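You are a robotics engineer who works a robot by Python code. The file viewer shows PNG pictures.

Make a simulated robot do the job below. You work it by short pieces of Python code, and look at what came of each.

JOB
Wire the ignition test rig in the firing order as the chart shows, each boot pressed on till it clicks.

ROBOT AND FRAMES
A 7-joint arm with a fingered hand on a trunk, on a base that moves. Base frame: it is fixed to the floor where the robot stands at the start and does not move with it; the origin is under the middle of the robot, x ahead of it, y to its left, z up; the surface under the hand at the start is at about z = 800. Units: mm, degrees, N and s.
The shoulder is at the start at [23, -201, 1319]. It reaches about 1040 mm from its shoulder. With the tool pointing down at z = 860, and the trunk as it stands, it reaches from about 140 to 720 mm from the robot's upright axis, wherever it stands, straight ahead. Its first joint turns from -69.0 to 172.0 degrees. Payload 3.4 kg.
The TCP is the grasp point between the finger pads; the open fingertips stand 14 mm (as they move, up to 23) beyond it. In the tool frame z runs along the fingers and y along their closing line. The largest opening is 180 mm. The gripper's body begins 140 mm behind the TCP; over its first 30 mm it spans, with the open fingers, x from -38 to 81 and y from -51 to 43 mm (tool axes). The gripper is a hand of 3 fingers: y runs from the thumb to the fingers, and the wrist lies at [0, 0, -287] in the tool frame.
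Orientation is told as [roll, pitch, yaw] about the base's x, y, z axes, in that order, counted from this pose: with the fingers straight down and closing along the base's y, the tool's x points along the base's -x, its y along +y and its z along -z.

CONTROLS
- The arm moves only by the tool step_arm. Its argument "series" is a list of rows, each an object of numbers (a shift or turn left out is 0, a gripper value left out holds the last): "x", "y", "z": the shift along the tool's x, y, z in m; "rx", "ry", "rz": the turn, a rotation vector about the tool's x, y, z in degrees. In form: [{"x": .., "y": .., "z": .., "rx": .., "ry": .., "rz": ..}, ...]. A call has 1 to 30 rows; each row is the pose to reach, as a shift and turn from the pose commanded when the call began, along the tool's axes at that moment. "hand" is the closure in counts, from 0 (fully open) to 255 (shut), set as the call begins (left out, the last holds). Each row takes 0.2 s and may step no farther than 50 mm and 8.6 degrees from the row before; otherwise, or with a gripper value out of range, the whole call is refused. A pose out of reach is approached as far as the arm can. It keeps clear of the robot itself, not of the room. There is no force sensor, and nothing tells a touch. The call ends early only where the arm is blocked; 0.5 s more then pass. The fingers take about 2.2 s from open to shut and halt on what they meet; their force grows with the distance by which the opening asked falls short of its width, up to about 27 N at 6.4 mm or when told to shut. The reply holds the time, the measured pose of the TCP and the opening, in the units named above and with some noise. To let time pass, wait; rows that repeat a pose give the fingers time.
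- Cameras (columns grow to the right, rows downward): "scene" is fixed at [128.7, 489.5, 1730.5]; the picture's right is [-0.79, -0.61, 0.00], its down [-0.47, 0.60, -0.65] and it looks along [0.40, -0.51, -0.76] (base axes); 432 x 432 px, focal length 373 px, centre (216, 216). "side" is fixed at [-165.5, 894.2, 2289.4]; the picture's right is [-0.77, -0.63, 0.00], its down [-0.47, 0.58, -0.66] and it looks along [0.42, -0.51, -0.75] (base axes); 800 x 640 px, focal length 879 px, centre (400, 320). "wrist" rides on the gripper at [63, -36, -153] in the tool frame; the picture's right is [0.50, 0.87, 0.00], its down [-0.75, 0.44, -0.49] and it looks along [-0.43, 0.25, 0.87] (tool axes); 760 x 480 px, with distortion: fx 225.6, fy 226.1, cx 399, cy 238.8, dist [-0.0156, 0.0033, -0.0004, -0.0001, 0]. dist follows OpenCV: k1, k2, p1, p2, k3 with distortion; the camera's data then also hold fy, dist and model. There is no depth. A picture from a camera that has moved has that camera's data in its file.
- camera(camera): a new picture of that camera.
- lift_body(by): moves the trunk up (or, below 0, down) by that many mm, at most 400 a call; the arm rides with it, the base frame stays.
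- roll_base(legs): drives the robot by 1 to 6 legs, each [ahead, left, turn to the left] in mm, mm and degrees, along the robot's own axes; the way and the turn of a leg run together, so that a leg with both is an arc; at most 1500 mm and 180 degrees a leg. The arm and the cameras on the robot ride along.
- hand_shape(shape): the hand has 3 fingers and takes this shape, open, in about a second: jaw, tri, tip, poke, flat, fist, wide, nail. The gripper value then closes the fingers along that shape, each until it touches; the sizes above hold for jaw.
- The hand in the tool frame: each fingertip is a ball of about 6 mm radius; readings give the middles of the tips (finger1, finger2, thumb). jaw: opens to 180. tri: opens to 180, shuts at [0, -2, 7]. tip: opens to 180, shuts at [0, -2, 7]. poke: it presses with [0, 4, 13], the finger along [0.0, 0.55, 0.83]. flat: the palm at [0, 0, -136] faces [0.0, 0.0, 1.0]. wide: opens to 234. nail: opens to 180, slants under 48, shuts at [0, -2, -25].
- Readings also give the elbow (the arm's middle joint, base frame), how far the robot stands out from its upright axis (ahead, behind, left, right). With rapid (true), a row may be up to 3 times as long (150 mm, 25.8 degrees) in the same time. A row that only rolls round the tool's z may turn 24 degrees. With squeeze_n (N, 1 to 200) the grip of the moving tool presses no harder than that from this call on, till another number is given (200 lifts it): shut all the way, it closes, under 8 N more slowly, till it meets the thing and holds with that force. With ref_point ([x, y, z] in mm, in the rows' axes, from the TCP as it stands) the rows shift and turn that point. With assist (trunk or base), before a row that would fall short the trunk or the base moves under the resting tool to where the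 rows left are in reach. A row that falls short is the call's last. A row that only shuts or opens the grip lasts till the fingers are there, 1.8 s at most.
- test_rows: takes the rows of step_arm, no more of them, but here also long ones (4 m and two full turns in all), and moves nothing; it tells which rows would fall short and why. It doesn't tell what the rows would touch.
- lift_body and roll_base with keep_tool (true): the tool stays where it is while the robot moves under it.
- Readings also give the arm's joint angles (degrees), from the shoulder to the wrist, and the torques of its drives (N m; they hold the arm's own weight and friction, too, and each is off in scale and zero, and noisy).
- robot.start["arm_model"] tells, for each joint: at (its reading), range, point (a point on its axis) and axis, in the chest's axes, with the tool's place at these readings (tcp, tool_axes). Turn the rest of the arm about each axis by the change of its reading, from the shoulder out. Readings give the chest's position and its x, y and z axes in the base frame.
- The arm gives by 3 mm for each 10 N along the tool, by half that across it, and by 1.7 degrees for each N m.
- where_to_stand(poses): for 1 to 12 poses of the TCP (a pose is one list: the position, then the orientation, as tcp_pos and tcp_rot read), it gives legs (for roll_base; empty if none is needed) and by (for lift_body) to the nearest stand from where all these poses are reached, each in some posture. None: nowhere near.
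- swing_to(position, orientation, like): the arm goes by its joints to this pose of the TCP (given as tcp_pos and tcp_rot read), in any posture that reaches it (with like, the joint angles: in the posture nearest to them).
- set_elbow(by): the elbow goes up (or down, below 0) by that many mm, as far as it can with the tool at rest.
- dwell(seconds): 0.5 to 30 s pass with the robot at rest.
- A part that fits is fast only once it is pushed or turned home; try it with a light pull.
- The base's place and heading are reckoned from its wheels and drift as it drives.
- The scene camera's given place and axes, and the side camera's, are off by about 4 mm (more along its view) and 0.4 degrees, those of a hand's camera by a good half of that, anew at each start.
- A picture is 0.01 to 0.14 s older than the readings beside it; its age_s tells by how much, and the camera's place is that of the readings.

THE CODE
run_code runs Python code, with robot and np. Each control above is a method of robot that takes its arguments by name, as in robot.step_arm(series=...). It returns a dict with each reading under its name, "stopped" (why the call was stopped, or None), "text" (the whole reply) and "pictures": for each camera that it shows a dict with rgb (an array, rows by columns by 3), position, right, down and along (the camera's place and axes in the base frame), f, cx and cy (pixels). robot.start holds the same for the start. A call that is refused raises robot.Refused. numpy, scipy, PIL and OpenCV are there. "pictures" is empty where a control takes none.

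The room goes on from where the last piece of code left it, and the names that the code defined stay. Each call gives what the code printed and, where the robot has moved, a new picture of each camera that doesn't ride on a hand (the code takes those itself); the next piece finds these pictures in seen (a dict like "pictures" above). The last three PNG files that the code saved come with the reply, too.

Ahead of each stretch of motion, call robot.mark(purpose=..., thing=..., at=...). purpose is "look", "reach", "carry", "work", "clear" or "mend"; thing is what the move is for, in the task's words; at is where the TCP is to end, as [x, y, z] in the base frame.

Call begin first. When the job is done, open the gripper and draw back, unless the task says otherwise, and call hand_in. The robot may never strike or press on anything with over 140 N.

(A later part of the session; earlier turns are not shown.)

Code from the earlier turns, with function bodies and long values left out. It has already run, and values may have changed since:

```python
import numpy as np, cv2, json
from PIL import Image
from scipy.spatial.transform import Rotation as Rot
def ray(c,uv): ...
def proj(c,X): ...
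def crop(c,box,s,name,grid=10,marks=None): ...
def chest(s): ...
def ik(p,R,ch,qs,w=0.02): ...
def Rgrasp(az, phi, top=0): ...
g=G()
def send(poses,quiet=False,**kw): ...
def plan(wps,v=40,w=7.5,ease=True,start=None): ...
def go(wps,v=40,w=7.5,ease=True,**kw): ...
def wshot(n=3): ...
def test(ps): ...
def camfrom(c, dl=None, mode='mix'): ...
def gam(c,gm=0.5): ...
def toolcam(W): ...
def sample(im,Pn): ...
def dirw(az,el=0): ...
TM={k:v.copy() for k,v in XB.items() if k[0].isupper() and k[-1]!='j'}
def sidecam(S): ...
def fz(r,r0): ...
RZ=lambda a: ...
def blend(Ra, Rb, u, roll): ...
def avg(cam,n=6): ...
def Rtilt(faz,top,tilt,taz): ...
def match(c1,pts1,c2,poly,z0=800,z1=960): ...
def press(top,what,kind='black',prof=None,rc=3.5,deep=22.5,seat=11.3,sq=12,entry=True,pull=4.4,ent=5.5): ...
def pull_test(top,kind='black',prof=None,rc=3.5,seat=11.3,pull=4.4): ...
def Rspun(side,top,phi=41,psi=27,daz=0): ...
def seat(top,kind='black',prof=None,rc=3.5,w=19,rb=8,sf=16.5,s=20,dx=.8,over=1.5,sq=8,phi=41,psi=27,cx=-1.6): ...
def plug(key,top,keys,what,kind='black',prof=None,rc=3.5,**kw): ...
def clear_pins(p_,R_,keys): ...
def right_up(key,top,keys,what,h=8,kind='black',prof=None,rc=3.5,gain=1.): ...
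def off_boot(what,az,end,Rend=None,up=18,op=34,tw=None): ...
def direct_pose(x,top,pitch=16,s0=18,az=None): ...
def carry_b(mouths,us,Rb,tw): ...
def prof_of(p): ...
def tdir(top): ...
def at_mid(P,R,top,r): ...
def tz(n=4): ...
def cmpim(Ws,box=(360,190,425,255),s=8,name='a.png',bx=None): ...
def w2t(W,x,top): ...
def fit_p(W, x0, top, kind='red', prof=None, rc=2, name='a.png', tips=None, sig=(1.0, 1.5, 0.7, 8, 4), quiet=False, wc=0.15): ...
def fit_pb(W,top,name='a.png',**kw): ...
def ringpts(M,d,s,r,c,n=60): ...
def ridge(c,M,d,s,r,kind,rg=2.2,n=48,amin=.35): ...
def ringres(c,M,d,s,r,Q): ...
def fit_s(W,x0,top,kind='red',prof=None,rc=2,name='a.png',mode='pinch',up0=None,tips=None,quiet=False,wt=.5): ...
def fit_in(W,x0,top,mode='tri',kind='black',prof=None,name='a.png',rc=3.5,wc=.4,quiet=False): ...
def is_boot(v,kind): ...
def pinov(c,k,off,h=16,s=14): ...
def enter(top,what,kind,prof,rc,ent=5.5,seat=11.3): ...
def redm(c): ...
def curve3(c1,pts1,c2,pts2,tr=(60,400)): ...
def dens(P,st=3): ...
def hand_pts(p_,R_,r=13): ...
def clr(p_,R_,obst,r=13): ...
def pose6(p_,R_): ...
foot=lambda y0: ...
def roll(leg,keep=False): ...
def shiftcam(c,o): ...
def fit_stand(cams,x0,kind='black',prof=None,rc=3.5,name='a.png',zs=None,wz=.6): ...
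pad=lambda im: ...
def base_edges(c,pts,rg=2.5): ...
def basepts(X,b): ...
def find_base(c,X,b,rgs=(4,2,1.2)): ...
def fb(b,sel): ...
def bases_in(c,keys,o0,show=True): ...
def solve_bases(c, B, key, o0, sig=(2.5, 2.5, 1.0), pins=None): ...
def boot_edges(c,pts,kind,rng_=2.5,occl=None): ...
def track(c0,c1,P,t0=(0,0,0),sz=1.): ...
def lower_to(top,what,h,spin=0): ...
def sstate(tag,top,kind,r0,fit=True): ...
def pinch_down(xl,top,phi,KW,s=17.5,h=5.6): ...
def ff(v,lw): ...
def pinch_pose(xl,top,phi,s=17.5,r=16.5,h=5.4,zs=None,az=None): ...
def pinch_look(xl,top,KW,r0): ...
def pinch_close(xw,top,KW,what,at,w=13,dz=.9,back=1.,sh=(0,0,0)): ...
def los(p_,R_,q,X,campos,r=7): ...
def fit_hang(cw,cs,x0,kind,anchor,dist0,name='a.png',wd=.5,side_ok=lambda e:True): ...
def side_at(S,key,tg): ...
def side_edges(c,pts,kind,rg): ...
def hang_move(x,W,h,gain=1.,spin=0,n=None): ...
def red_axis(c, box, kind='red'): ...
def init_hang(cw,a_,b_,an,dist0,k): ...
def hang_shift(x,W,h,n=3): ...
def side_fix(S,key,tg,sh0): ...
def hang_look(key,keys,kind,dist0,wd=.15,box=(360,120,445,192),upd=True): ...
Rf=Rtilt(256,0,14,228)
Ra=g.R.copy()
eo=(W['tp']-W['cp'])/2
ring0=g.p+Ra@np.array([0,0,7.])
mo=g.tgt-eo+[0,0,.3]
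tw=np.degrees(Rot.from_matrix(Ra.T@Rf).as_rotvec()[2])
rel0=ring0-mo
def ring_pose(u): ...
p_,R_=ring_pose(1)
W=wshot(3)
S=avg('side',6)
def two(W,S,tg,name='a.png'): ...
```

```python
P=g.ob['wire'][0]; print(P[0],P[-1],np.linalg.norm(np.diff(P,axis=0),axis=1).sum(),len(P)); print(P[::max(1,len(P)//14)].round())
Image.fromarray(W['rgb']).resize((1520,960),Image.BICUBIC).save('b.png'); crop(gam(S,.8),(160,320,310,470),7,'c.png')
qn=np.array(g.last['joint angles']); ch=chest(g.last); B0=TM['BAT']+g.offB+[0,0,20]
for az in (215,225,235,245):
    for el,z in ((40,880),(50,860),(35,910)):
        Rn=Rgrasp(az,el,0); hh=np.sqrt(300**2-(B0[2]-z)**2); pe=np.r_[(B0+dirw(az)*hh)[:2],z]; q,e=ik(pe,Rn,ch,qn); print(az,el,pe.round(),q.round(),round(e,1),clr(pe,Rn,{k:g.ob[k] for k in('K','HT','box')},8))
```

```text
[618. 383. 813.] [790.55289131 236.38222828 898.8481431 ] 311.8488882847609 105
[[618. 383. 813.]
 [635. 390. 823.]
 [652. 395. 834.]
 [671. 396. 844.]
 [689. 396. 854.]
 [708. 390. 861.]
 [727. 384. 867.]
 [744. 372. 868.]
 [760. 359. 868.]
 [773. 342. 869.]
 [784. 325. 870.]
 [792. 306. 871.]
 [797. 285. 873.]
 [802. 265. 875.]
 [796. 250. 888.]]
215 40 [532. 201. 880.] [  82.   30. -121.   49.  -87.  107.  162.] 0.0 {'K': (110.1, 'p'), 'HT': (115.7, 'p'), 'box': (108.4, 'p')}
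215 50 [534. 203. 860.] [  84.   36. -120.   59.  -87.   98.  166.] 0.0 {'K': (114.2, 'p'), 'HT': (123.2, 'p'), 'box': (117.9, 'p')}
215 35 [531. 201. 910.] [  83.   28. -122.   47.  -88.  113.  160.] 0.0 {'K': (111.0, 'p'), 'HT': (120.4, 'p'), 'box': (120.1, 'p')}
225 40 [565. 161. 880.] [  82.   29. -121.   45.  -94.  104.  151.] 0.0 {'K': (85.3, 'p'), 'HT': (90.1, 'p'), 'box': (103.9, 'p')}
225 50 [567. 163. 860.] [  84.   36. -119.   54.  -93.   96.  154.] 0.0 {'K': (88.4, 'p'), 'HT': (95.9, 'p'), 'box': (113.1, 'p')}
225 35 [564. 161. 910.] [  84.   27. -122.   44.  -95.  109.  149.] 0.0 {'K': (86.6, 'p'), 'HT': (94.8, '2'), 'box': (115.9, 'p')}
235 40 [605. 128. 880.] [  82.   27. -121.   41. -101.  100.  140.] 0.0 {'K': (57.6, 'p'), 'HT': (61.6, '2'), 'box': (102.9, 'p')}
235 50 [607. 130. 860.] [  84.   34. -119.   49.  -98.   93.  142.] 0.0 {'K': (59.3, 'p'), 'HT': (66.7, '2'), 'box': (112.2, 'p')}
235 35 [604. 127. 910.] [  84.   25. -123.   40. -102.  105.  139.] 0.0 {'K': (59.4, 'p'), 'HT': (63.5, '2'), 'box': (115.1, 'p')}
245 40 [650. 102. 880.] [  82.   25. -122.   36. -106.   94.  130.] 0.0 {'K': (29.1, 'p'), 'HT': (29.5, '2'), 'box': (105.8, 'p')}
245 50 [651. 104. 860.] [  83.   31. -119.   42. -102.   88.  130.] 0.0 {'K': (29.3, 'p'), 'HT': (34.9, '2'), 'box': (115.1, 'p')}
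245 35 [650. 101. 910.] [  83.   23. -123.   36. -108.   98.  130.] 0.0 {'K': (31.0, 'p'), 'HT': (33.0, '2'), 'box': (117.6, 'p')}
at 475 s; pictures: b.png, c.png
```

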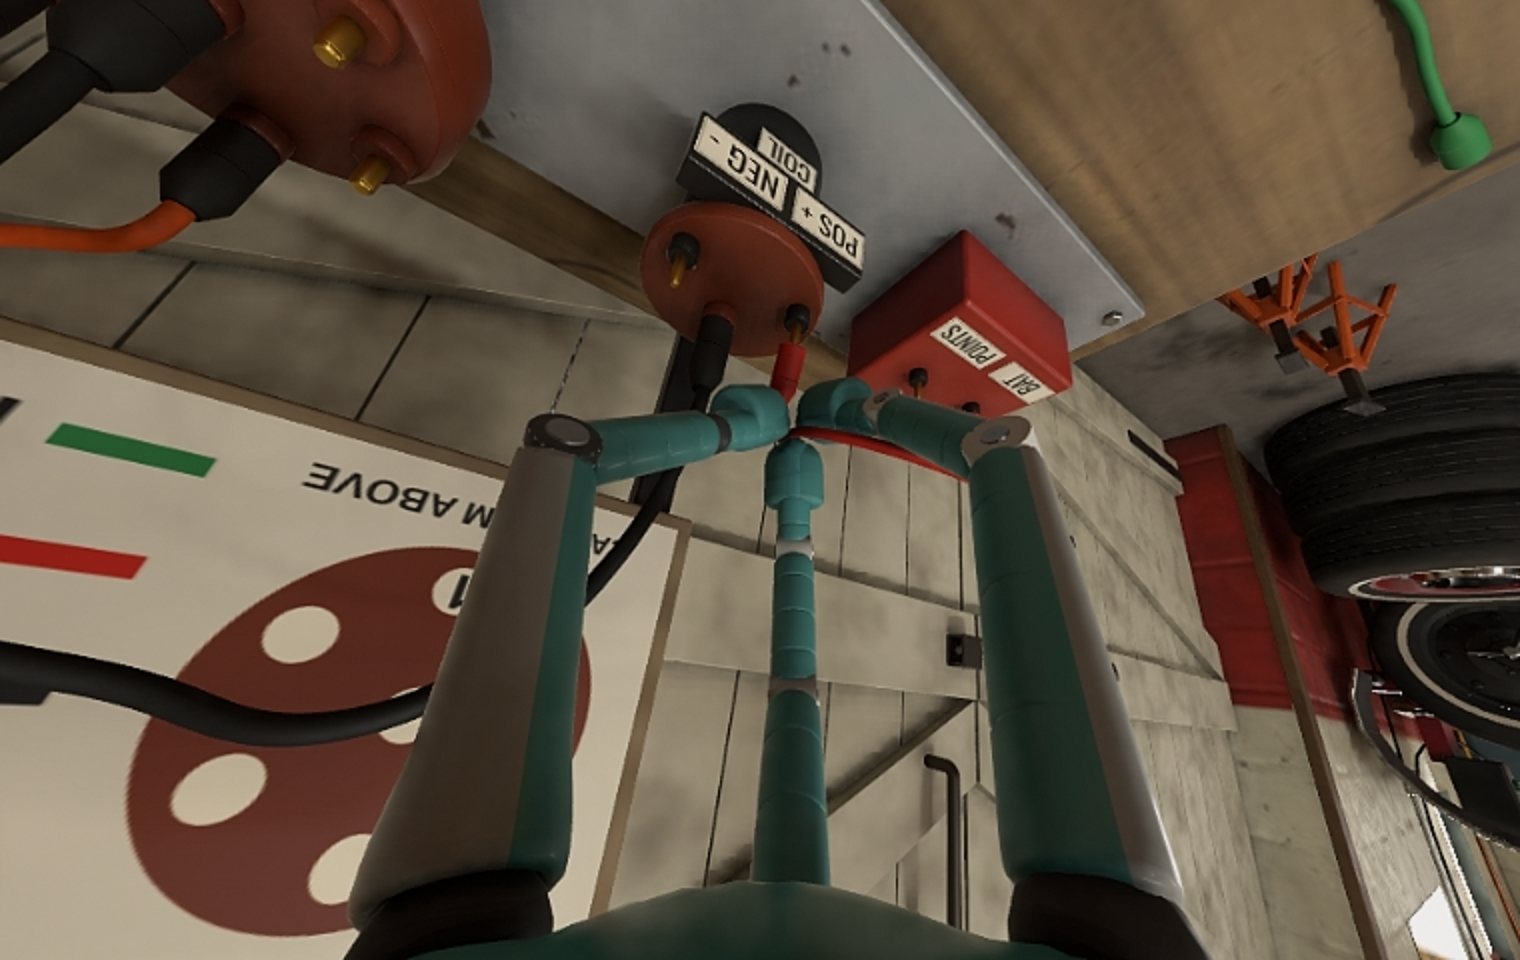

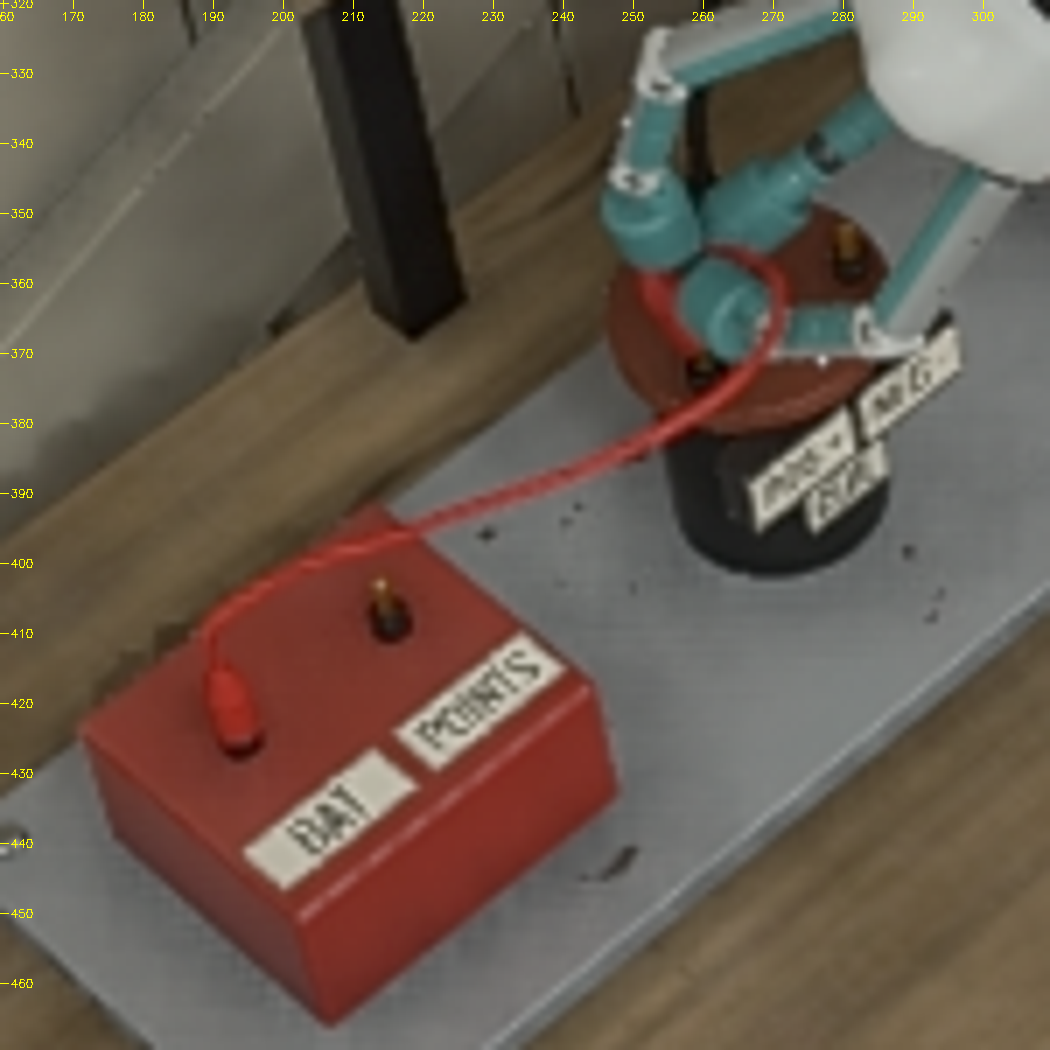

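```python
AZ=232; Rn=Rgrasp(AZ,38,0); Ra=g.R.copy(); p_=g.p.copy()
def ring_at(D,z): return np.r_[(B0+dirw(AZ)*np.sqrt(D**2-(B0[2]-z)**2))[:2],z]-Rn[:,2]*7
tw=-40
wps=[(p_+[-4,0,14],blend(Ra,Rn,.03,tw)),(np.array([700,212,998.]),blend(Ra,Rn,.25,tw)),(np.array([660,205,975.]),blend(Ra,Rn,.6,tw)),(np.array([635,196,925.]),blend(Ra,Rn,.92,tw)),(ring_at(250,885),Rn)]
ps=plan(wps,16,6); print(len(ps),[min(v[0] for v in clr(*a,{k:g.ob[k] for k in('K','HT')},8).values()) for a in ps]); r=test(ps)
if 'every row' in r['text']:
    robot.mark(purpose="mend",thing="red wire",at=list(ring_at(300,880).round())); send(ps)
    W=wshot(3); S=avg('side',6); Image.fromarray(W['rgb']).resize((1520,960),Image.BICUBIC).save('b.png'); crop(gam(S,.8),(160,320,400,490),6,'c.png')
```

```text
19 [31.2, 37.5, 45.3, 51.0, 55.4, 59.2, 63.3, 66.3, 68.3, 68.7, 68.2, 66.9, 63.8, 60.7, 56.3, 51.5, 49.5, 48.6, 48.3]
every row is in reach
fingertips at the last pose, as now bent (base frame): [[620.0, 184.0, 882.0], [631.0, 175.0, 882.0], [621.0, 173.0, 891.0]]
t 479.3 pos [629.1 182.5 889.4] err [2.5 1.7 0.1] rot [ 0.2 -0.1  0.1] w 3.9 stop None
  q [79.2, 17.9, -115.9, 28.9, -103.4, 105.9, 138.8] tau [30.78, 0.17, 4.77, -0.14, 0.32, 0.14, 0.1] elbow [454.7, 294.7, 1237.1] tips [[7.6, 4.2, 7.3], [-8.2, 4.2, 8.8], [-0.1, -9.5, 6.9]] chest [78.5, 587.5, 1322.7]
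at 481 s; pictures: scene, side, b.png, c.png
```

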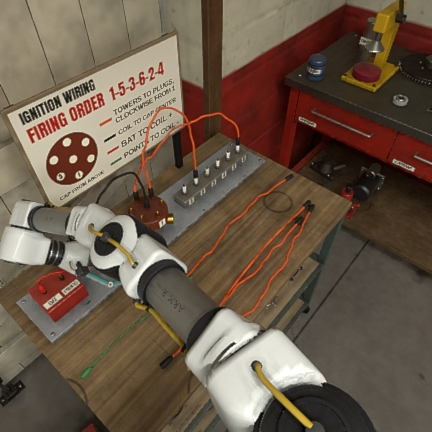

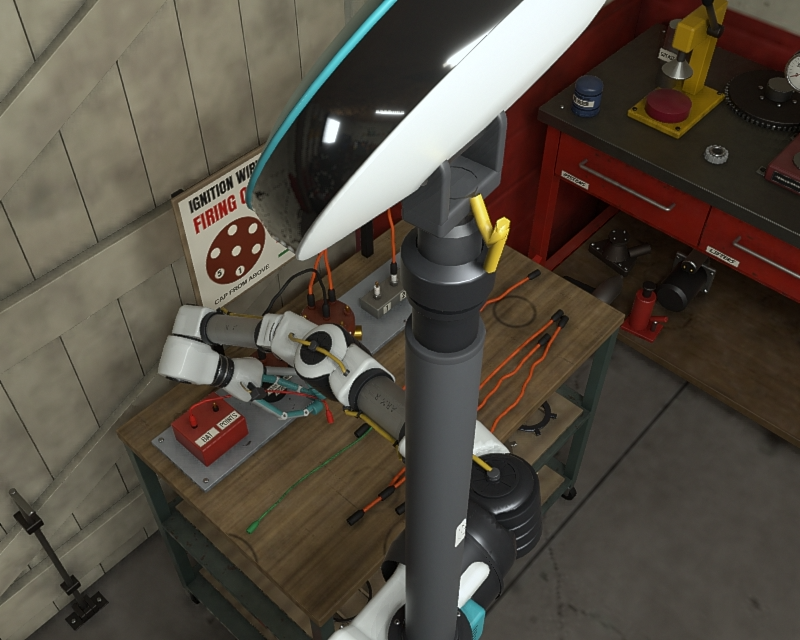

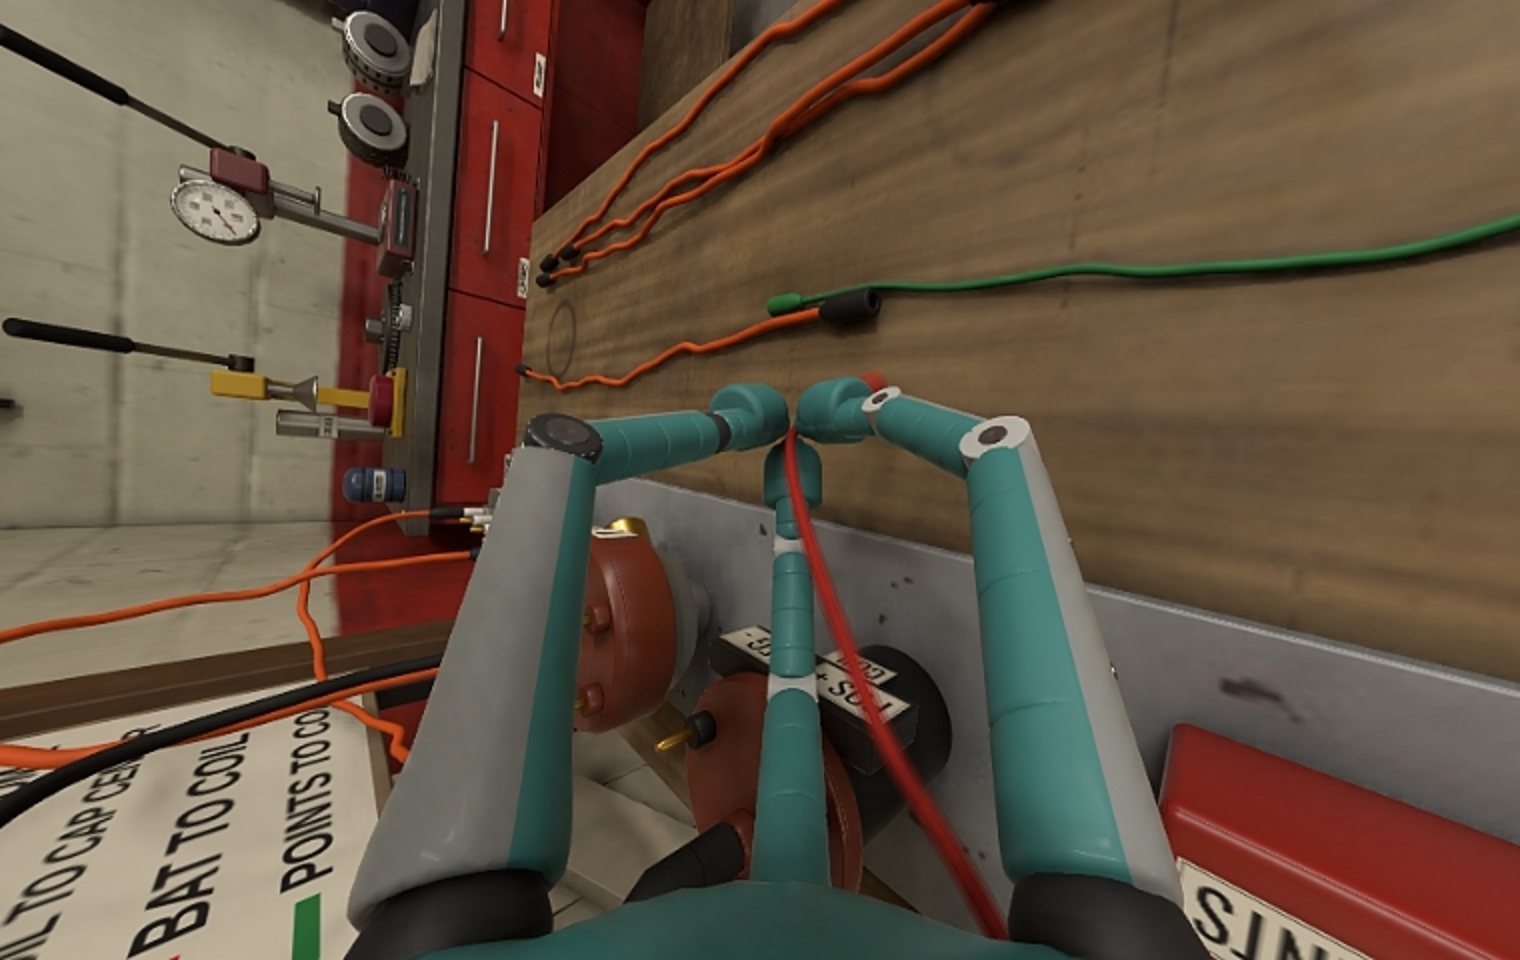

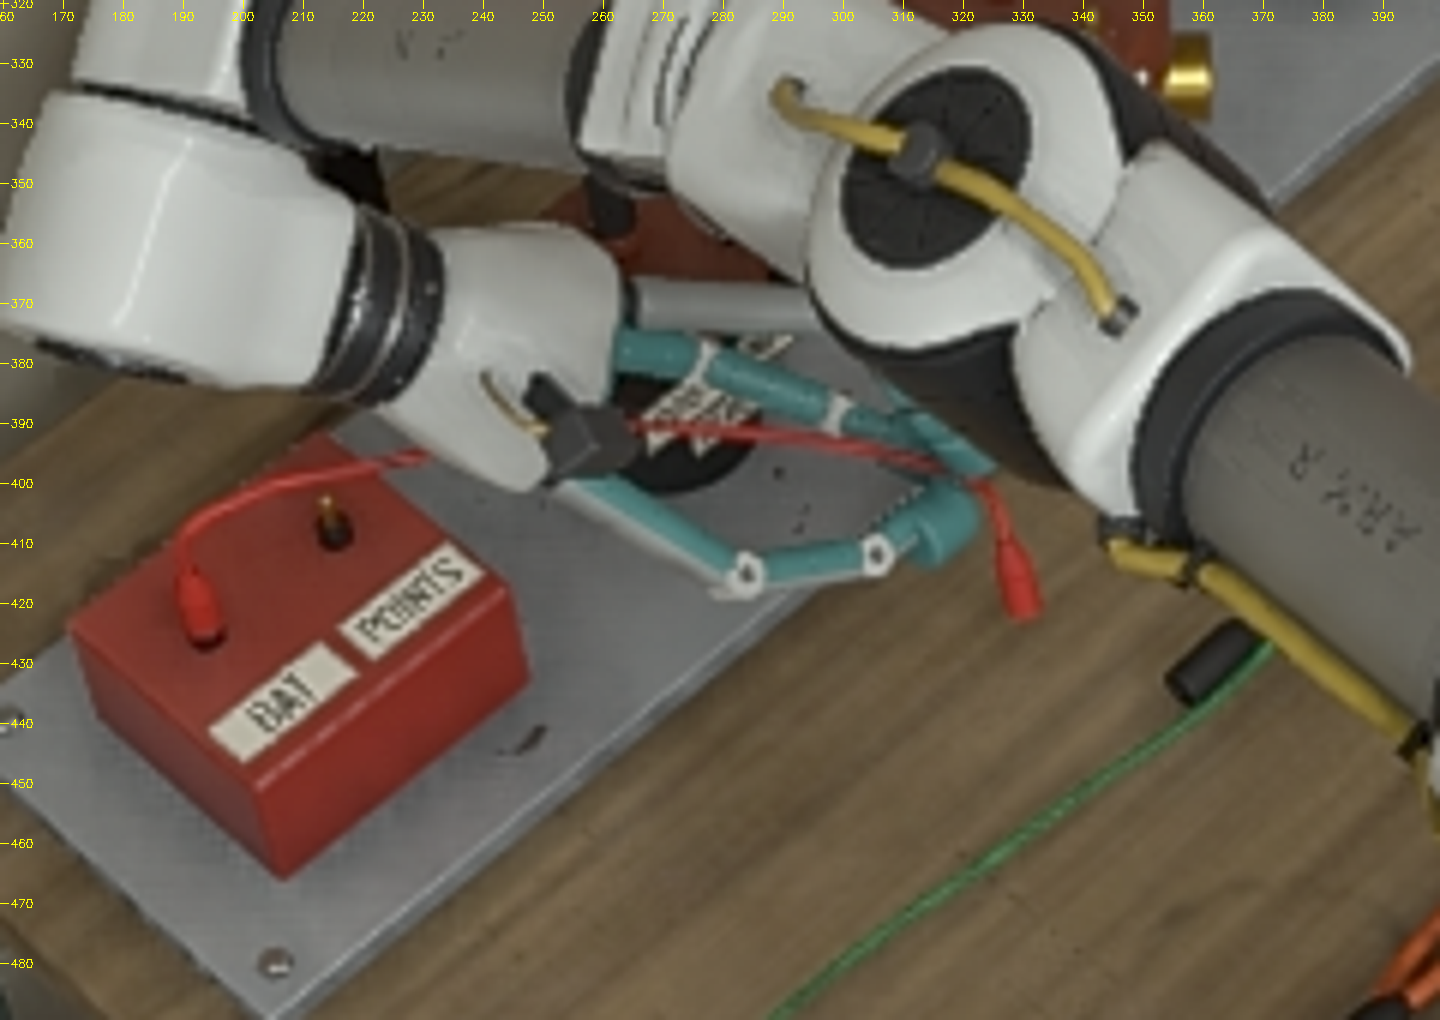

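```python
def look2(name='a.png'):
    W=wshot(4); S=avg('side',6); a_=crop(gam(W,.75),(350,160,470,300),6,None); b_=crop(gam(S,.75),(170,375,370,445),6,None); c_=crop(gam(S,.75),(290,375,360,445),6,None)
    right=np.vstack([b_,np.pad(c_,((0,0),(0,780),(0,0)))]); Image.fromarray(np.hstack([a_,right])).save(name); print(g.last['fingertips'],g.last['gripper_width']); return W,S
r0=g.last; go([(ring_at(268,876),Rn),(ring_at(284,868),Rn)],6,6); W,S=look2(); print(fz(g.last,r0).round(1))
```

```text
t 484.0 pos [605.6 155.7 873.1] err [-1.1  0.4  0.8] rot [ 0.2 -0.2 -0. ] w 3.9 stop None
  q [78.8, 23.1, -116.3, 35.7, -103.6, 104.0, 141.6] tau [29.8, 2.6, 5.03, -0.2, 0.22, 0.28, 0.09] elbow [440.1, 262.6, 1238.1] tips [[7.4, 3.5, 8.2], [-6.3, 3.5, 6.7], [-0.1, -9.5, 6.9]] chest [78.2, 587.5, 1322.7]
[[7.4, 3.5, 8.2], [-6.3, 3.5, 6.7], [-0.1, -9.5, 6.9]] 3.9
[1.2 1.  0.7]
at 484 s; pictures: scene, side, a.png
```

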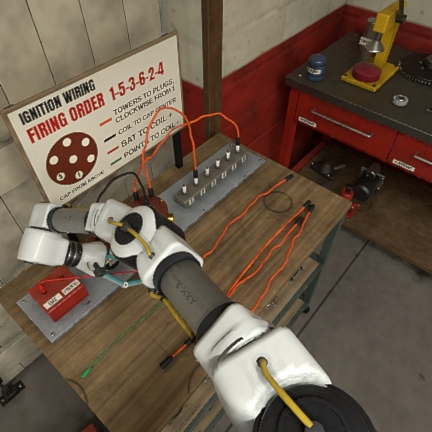

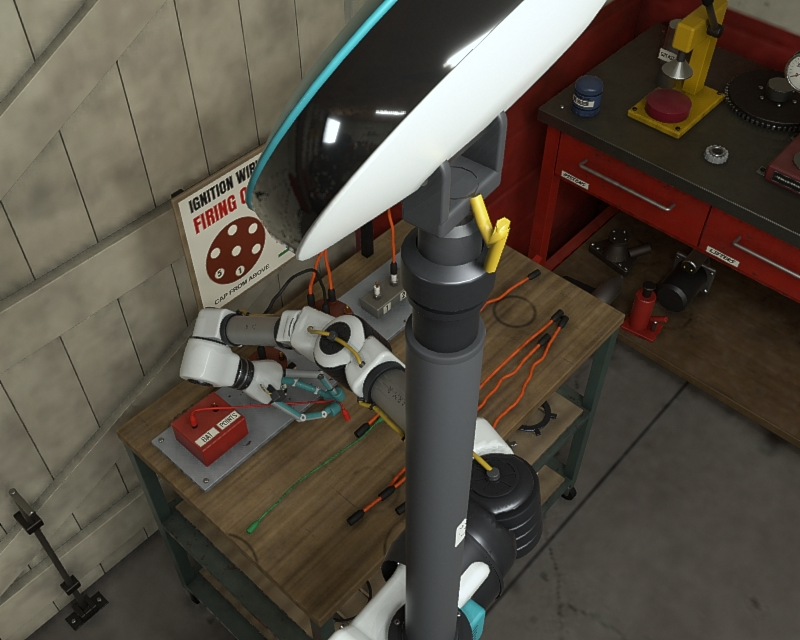

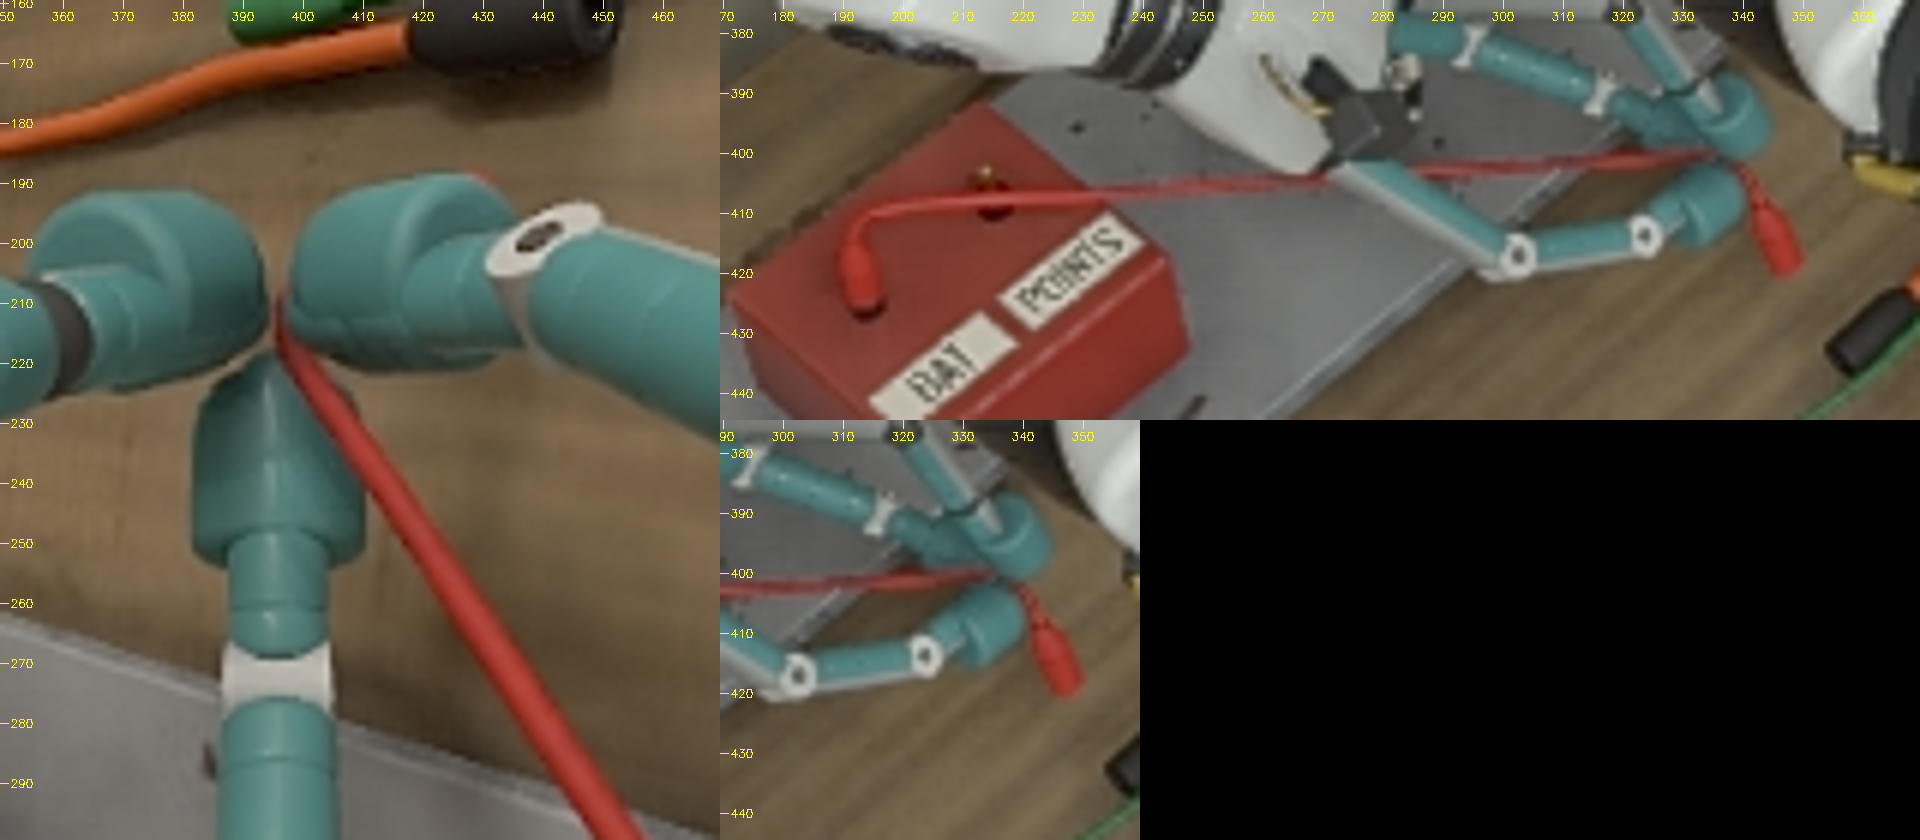

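```python
go([(ring_at(300,865),Rn)],4,6); W,S=look2(); print(fz(g.last,r0).round(1))
```

```text
t 486.1 pos [597.9 143.6 869.9] err [0.9 0.7 0.6] rot [ 0.2 -0.2 -0. ] w 3.7 stop None
  q [79.0, 25.3, -116.5, 38.5, -103.8, 103.4, 142.6] tau [28.02, 3.31, 4.92, -0.68, 0.05, 0.37, 0.05] elbow [438.4, 247.2, 1236.3] tips [[7.4, 3.5, 8.2], [-6.3, 4.6, 7.5], [-0.1, -9.5, 6.9]] chest [78.2, 587.7, 1322.7]
[[7.4, 3.5, 8.2], [-6.3, 4.6, 7.5], [-0.1, -9.5, 6.9]] 3.7
[2.3 2.1 1.7]
at 486 s; pictures: scene, side, a.png
```

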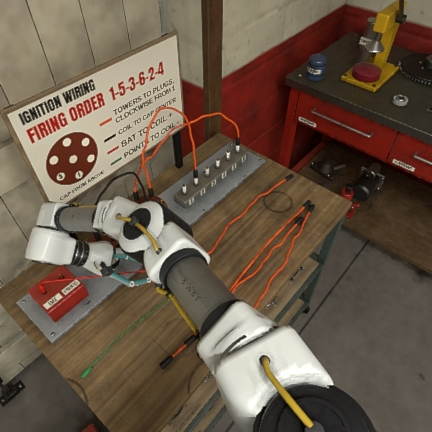

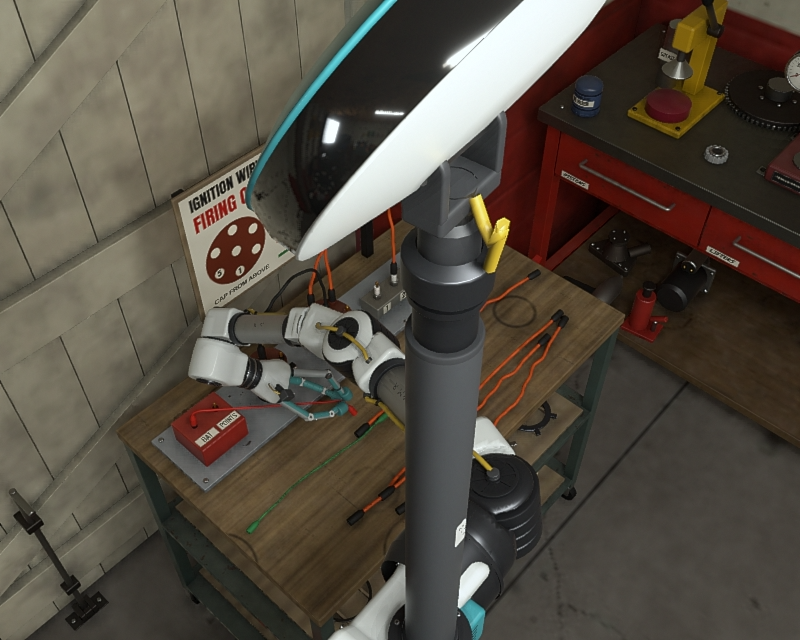

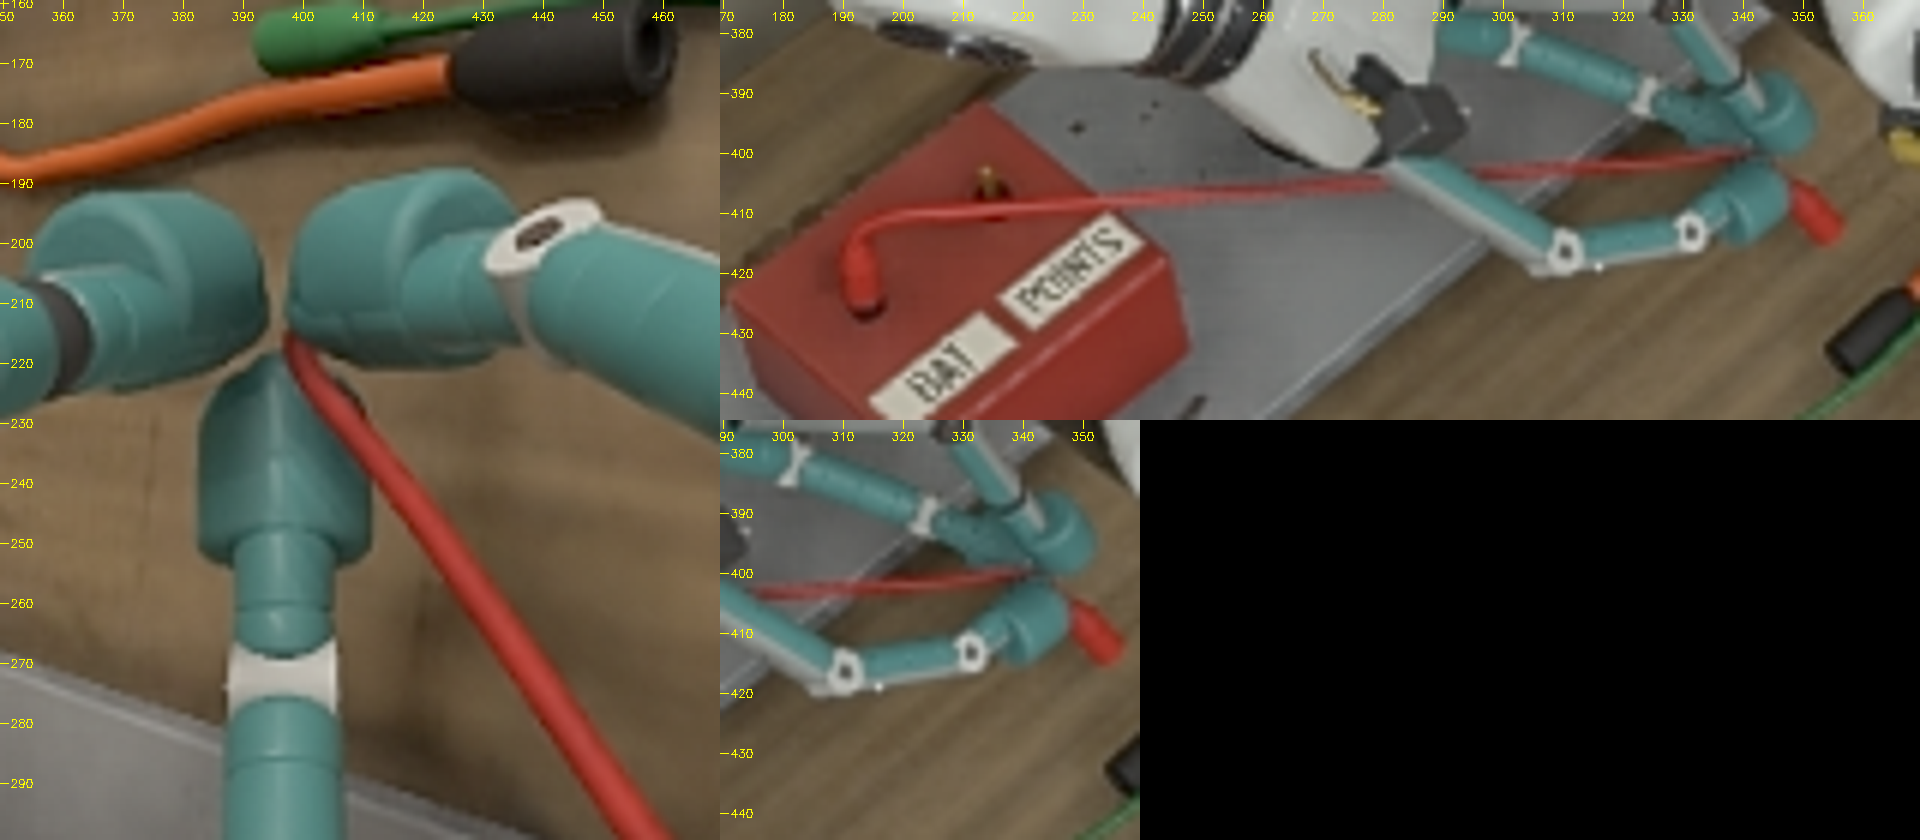

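```python
def rp(D,z,roll): return (ring_at(D,z),Rn@RZ(roll))
ps=[rp(298,865,-7),rp(297,864,-15),rp(297,863,-23),rp(297,862,-31),rp(298,861,-39),rp(300,860,-45),rp(302.5,860,-45),rp(305,860,-45)]
print(clr(*rp(320,860,-45),{k:g.ob[k] for k in('K','HT','box')},8),clr(*ps[-1],{k:g.ob[k] for k in('K','HT','box')},8)); r=test(ps)
if 'every row' in r['text']: send(ps); W,S=look2(); print(fz(g.last,r0).round(1))
```

```text
{'K': (64.7, 'p'), 'HT': (65.5, 'p'), 'box': (90.9, 'p')} {'K': (63.6, 'p'), 'HT': (63.5, 'p'), 'box': (82.6, 'p')}
every row is in reach
fingertips at the last pose, as now bent (base frame): [[584.0, 139.0, 861.0], [596.0, 139.0, 853.0], [594.0, 129.0, 865.0]]
t 488.2 pos [595.2 141.1 865.7] err [0.8 1.6 1.4] rot [ 0.3 -0.3  0.2] w 4.0 stop None
  q [79.0, 25.7, -117.5, 39.1, -103.0, 102.5, 97.9] tau [28.82, 3.9, 4.86, -0.37, 0.05, 0.46, 0.14] elbow [436.0, 245.9, 1236.7] tips [[6.9, 4.6, 7.3], [-7.3, 4.5, 6.6], [-0.1, -9.5, 6.9]] chest [78.2, 587.6, 1322.7]
[[6.9, 4.6, 7.3], [-7.3, 4.5, 6.6], [-0.1, -9.5, 6.9]] 4.0
[2.2 2.  1.1]
at 488 s; pictures: scene, side, a.png
```

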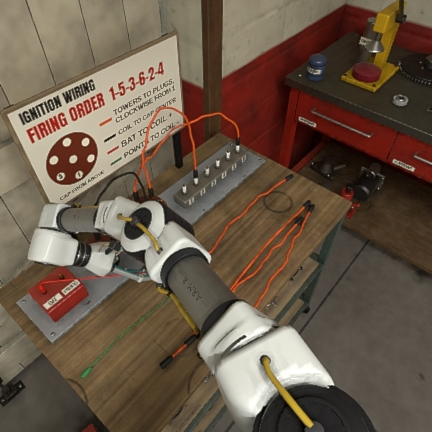

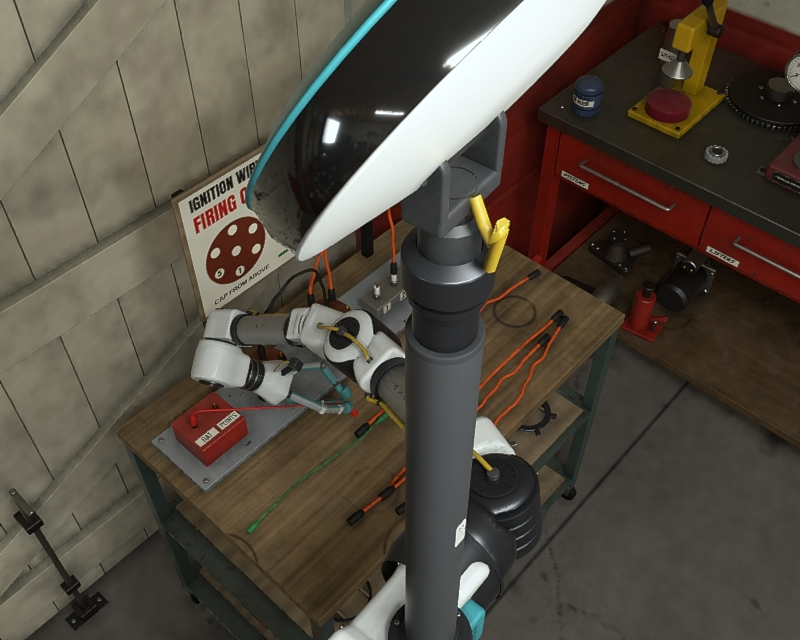

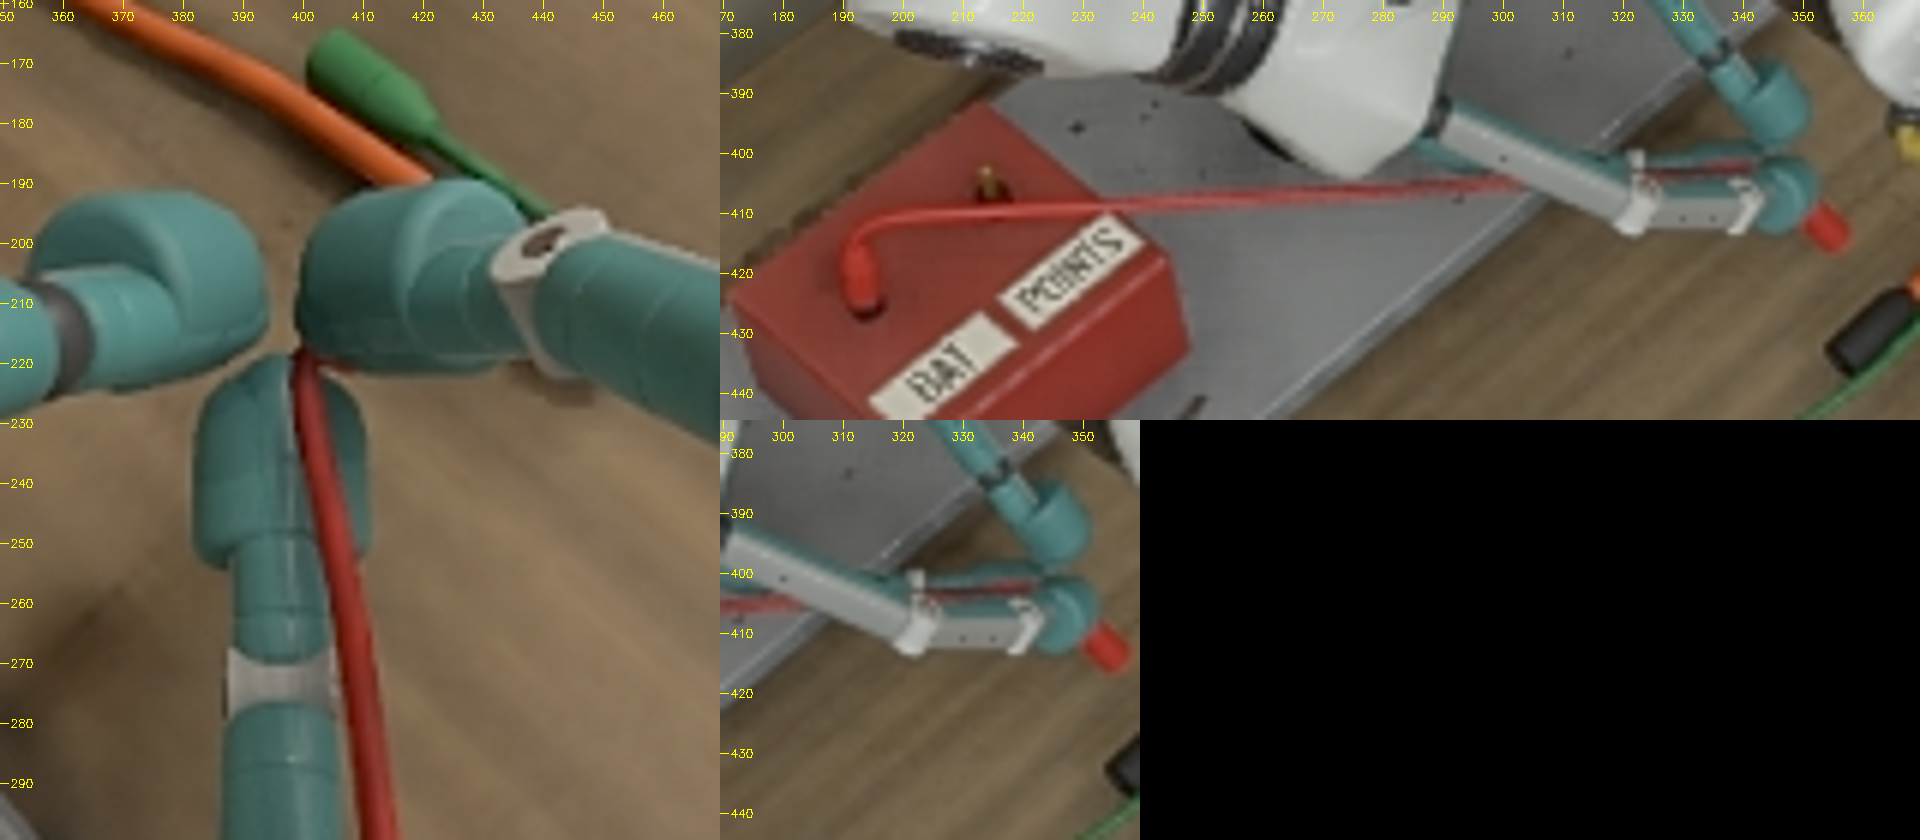

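```python
W=wshot(8); S=avg('side',16); cw=camfrom(W); cs=sidecam(S); cs['cx']+=-1.75; cs['cy']+=2.14
pm=(W['tp']+W['cp'])/2; tips=np.array(g.last['fingertips']); tw_=pm+tips@W['tR'].T; print(tips,proj(cs,tw_).round(1),proj(toolcam(W),tips).round(1))
a_=crop(gam(W,.6),(376,196,424,244),18,None,marks=proj(toolcam(W),tips)); b_=crop(gam(S,.7),(322,380,370,428),18,None,marks=proj(cs,tw_)); Image.fromarray(np.hstack([a_,b_])).save('a.png')
for s_ in (8,12,16,20):
    pass
o_,dr=ray(cs,(355.3,414.3)); rc_=tw_.mean(0); t0=(rc_-o_)@dr
for dt in (-10,0,10,20,30): X=o_+dr*(t0+dt); print(dt,(W['tR'].T@(X-pm)).round(1),np.linalg.norm(X-rc_).round(1),proj(cw,X).round(1))
```

```text
[[ 6.9  4.6  7.3]
 [-7.3  4.5  6.6]
 [-0.1 -9.5  6.9]] [[346.  403.9]
 [341.9 402.8]
 [345.9 396.7]] [[405.7 211.7]
 [396.4 226.7]
 [384.9 210.9]]
-10 [24.1 19.5 24.3] 35.7 [431.8 194.7]
0 [15.9 19.5 30. ] 34.3 [425.5 200.7]
10 [ 7.7 19.5 35.7] 35.7 [419.7 206.2]
20 [-0.5 19.5 41.4] 39.7 [414.4 211.2]
30 [-8.8 19.5 47.2] 45.6 [409.6 215.8]
at 488 s; pictures: a.png
```

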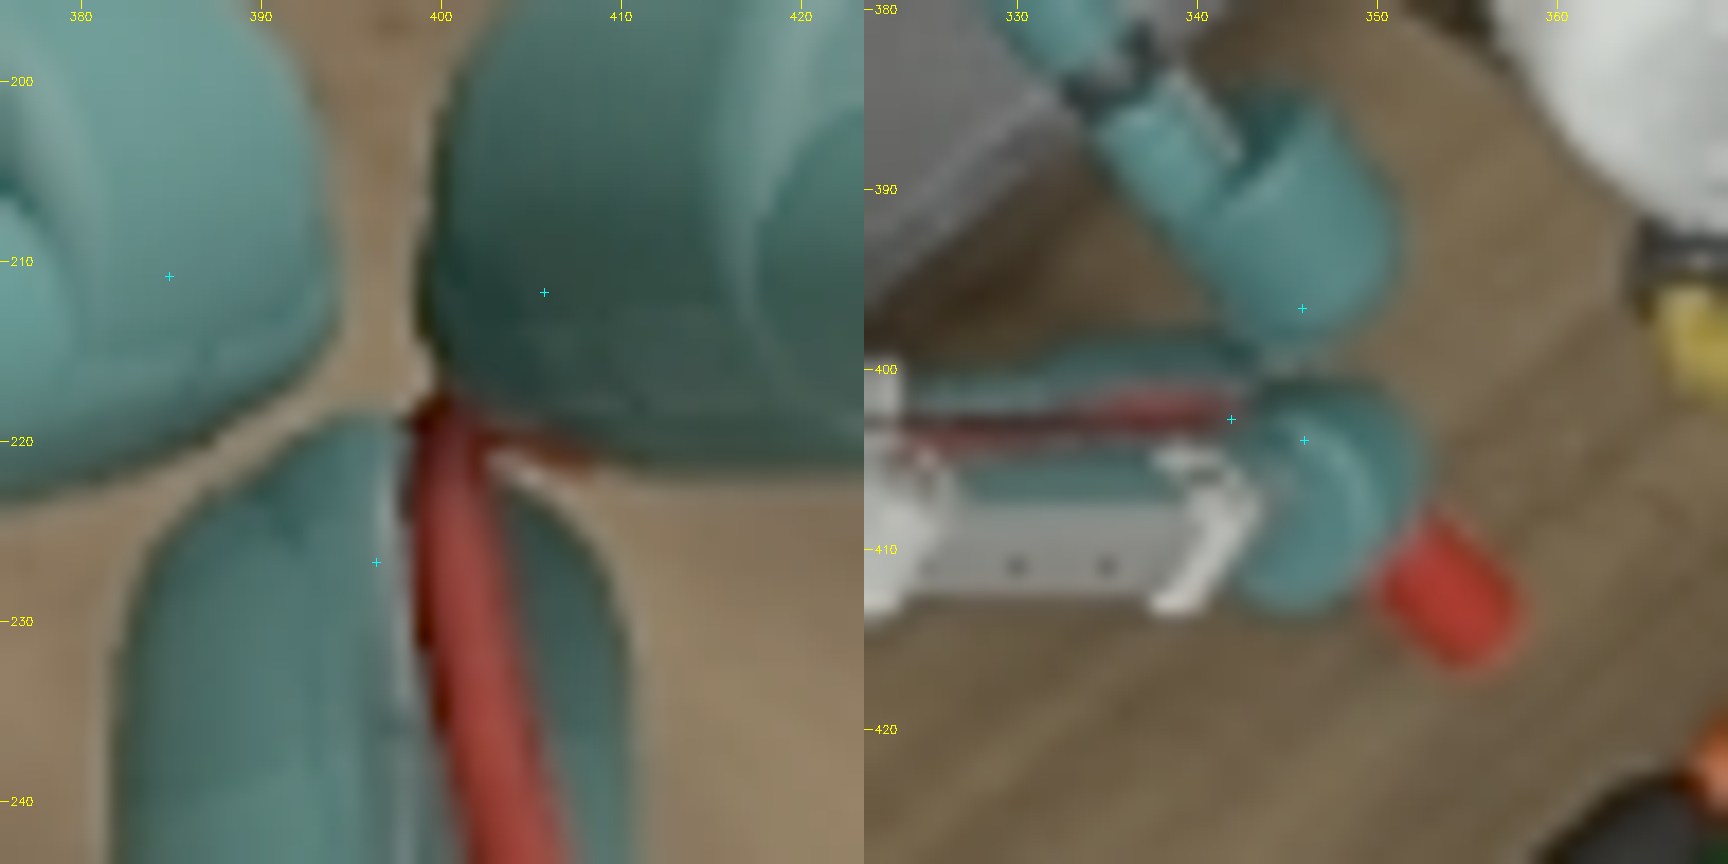

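```python
def redpk(c,p,n,hw):
    t=np.arange(-hw,hw+.01,.1); v=sample(c['rgb'].astype(np.float32),np.array(p)+t[:,None]*np.array(n)); y=v[:,0]-v[:,1]; y=y-(y[0]+(y[-1]-y[0])*(t-t[0])/(t[-1]-t[0])); w=np.clip(y-y.max()*.35,0,None); return np.array(p)+np.array(n)*(w@t/w.sum())
Ew=np.array([redpk(W,(400.3+(v-220)*.17,v),(1,0),7) for v in range(224,330,8)]); Es=np.array([redpk(S,(u,410.5-(u-200)*.056),(0,1),4) for u in list(range(240,296,6))]); print(Ew.round(1).tolist(),Es.round(1).tolist())
def plane(c,E):
    D=np.array([ray(c,e)[1] for e in E]); n=np.linalg.svd(D)[2][-1]; return n,n@np.array(c['position'])
n1,d1=plane(cw,Ew); n2,d2=plane(cs,Es); u=np.cross(n1,n2); u/=np.linalg.norm(u); zt=W['tR'][:,2]; u*=np.sign(u@zt)
X=np.linalg.solve(np.array([n1,n2,zt]),[d1,d2,zt@pm+7]); print('cross',(W['tR'].T@(X-pm)).round(1),'dir',(W['tR'].T@u).round(2),np.degrees(np.arccos(u@zt)),u, 'plane angle',np.degrees(np.arccos(abs(n1@n2))))
```

```text
[[400.5, 224.0], [401.9, 232.0], [403.5, 240.0], [405.2, 248.0], [407.0, 256.0], [408.5, 264.0], [409.4, 272.0], [410.2, 280.0], [411.4, 288.0], [412.8, 296.0], [414.1, 304.0], [415.1, 312.0], [416.2, 320.0], [417.4, 328.0]] [[240.0, 408.5], [246.0, 408.2], [252.0, 407.8], [258.0, 407.6], [264.0, 407.2], [270.0, 406.9], [276.0, 406.7], [282.0, 406.5], [288.0, 405.7], [294.0, 405.5]]
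cross [0.6 3.3 7. ] dir [ 0.32 -0.32  0.89] 26.613078595156495 [-0.60057011 -0.77279163 -0.20520391] plane angle 30.13869260872897
at 488 s; pictures: none, as the robot has not moved
```

```python
Bb=np.array([772.,371.,917.])
ring=lambda: g.p+g.R[:,2]*7
L0=np.linalg.norm(ring()-Bb); z0=ring()[2]; print(L0,z0)
def rq(L,z,el,roll=-45):
    R_=Rgrasp(AZ,el,0)@RZ(roll); h=(ring0h-Bb[:2]); h/=np.linalg.norm(h); return (np.r_[Bb[:2]+h*np.sqrt(L**2-(Bb[2]-z)**2),z]-R_[:,2]*7,R_)
ring0h=ring()[:2].copy()
ps=[rq(L0-.5,853,37.3),rq(L0-.5,846,36.6),rq(L0,840,36),rq(L0+1.5,836,35.5),rq(L0+3,835,35.5),rq(L0+4,835,35.5)]
print(clr(*ps[-1],{k:g.ob[k] for k in('K','HT','box')},8),hand_pts(*ps[-1],8)[:,2].min()); r=test(ps)
def look3(name='a.png'):
    W=wshot(5); S=avg('side',10); cs=sidecam(S); cs['cx']+=-1.75; cs['cy']+=2.14; q=proj(cs,ring()); a_=crop(gam(W,.65),(366,176,436,256),11,None); b_=crop(gam(S,.7),(q[0]-25,q[1]-22,q[0]+25,q[1]+22),20,None)
    Image.fromarray(np.hstack([a_,b_[:880]])).save(name); print(g.last['fingertips'],g.last['gripper_width'],'F',fz(g.last,r0).round(1)); return W,S
if 'every row' in r['text']: send(ps); W,S=look3()
```

```text
302.724991556101 860.0
{'K': (61.5, 'p'), 'HT': (57.1, 'p'), 'box': (52.7, 'p')} 823.5308783441463
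every row is in reach
fingertips at the last pose, as now bent (base frame): [[585.0, 141.0, 836.0], [598.0, 140.0, 829.0], [596.0, 131.0, 840.0]]
t 490.0 pos [598.4 142.3 839.5] err [2.9 1.3 0.4] rot [ 0.1 -0.3  0.1] w 3.9 stop None
  q [74.4, 20.0, -118.1, 28.0, -104.1, 101.6, 94.2] tau [27.34, 2.79, 3.98, -0.8, 0.11, 0.25, 0.08] elbow [442.3, 282.4, 1205.8] tips [[8.2, 3.9, 7.0], [-7.2, 3.7, 7.3], [-0.1, -9.5, 6.9]] chest [78.6, 588.5, 1324.2]
[[8.2, 3.9, 7.0], [-7.2, 3.7, 7.3], [-0.1, -9.5, 6.9]] 3.9 F [3.2 3.2 3.2]
at 490 s; pictures: scene, side, a.png
```

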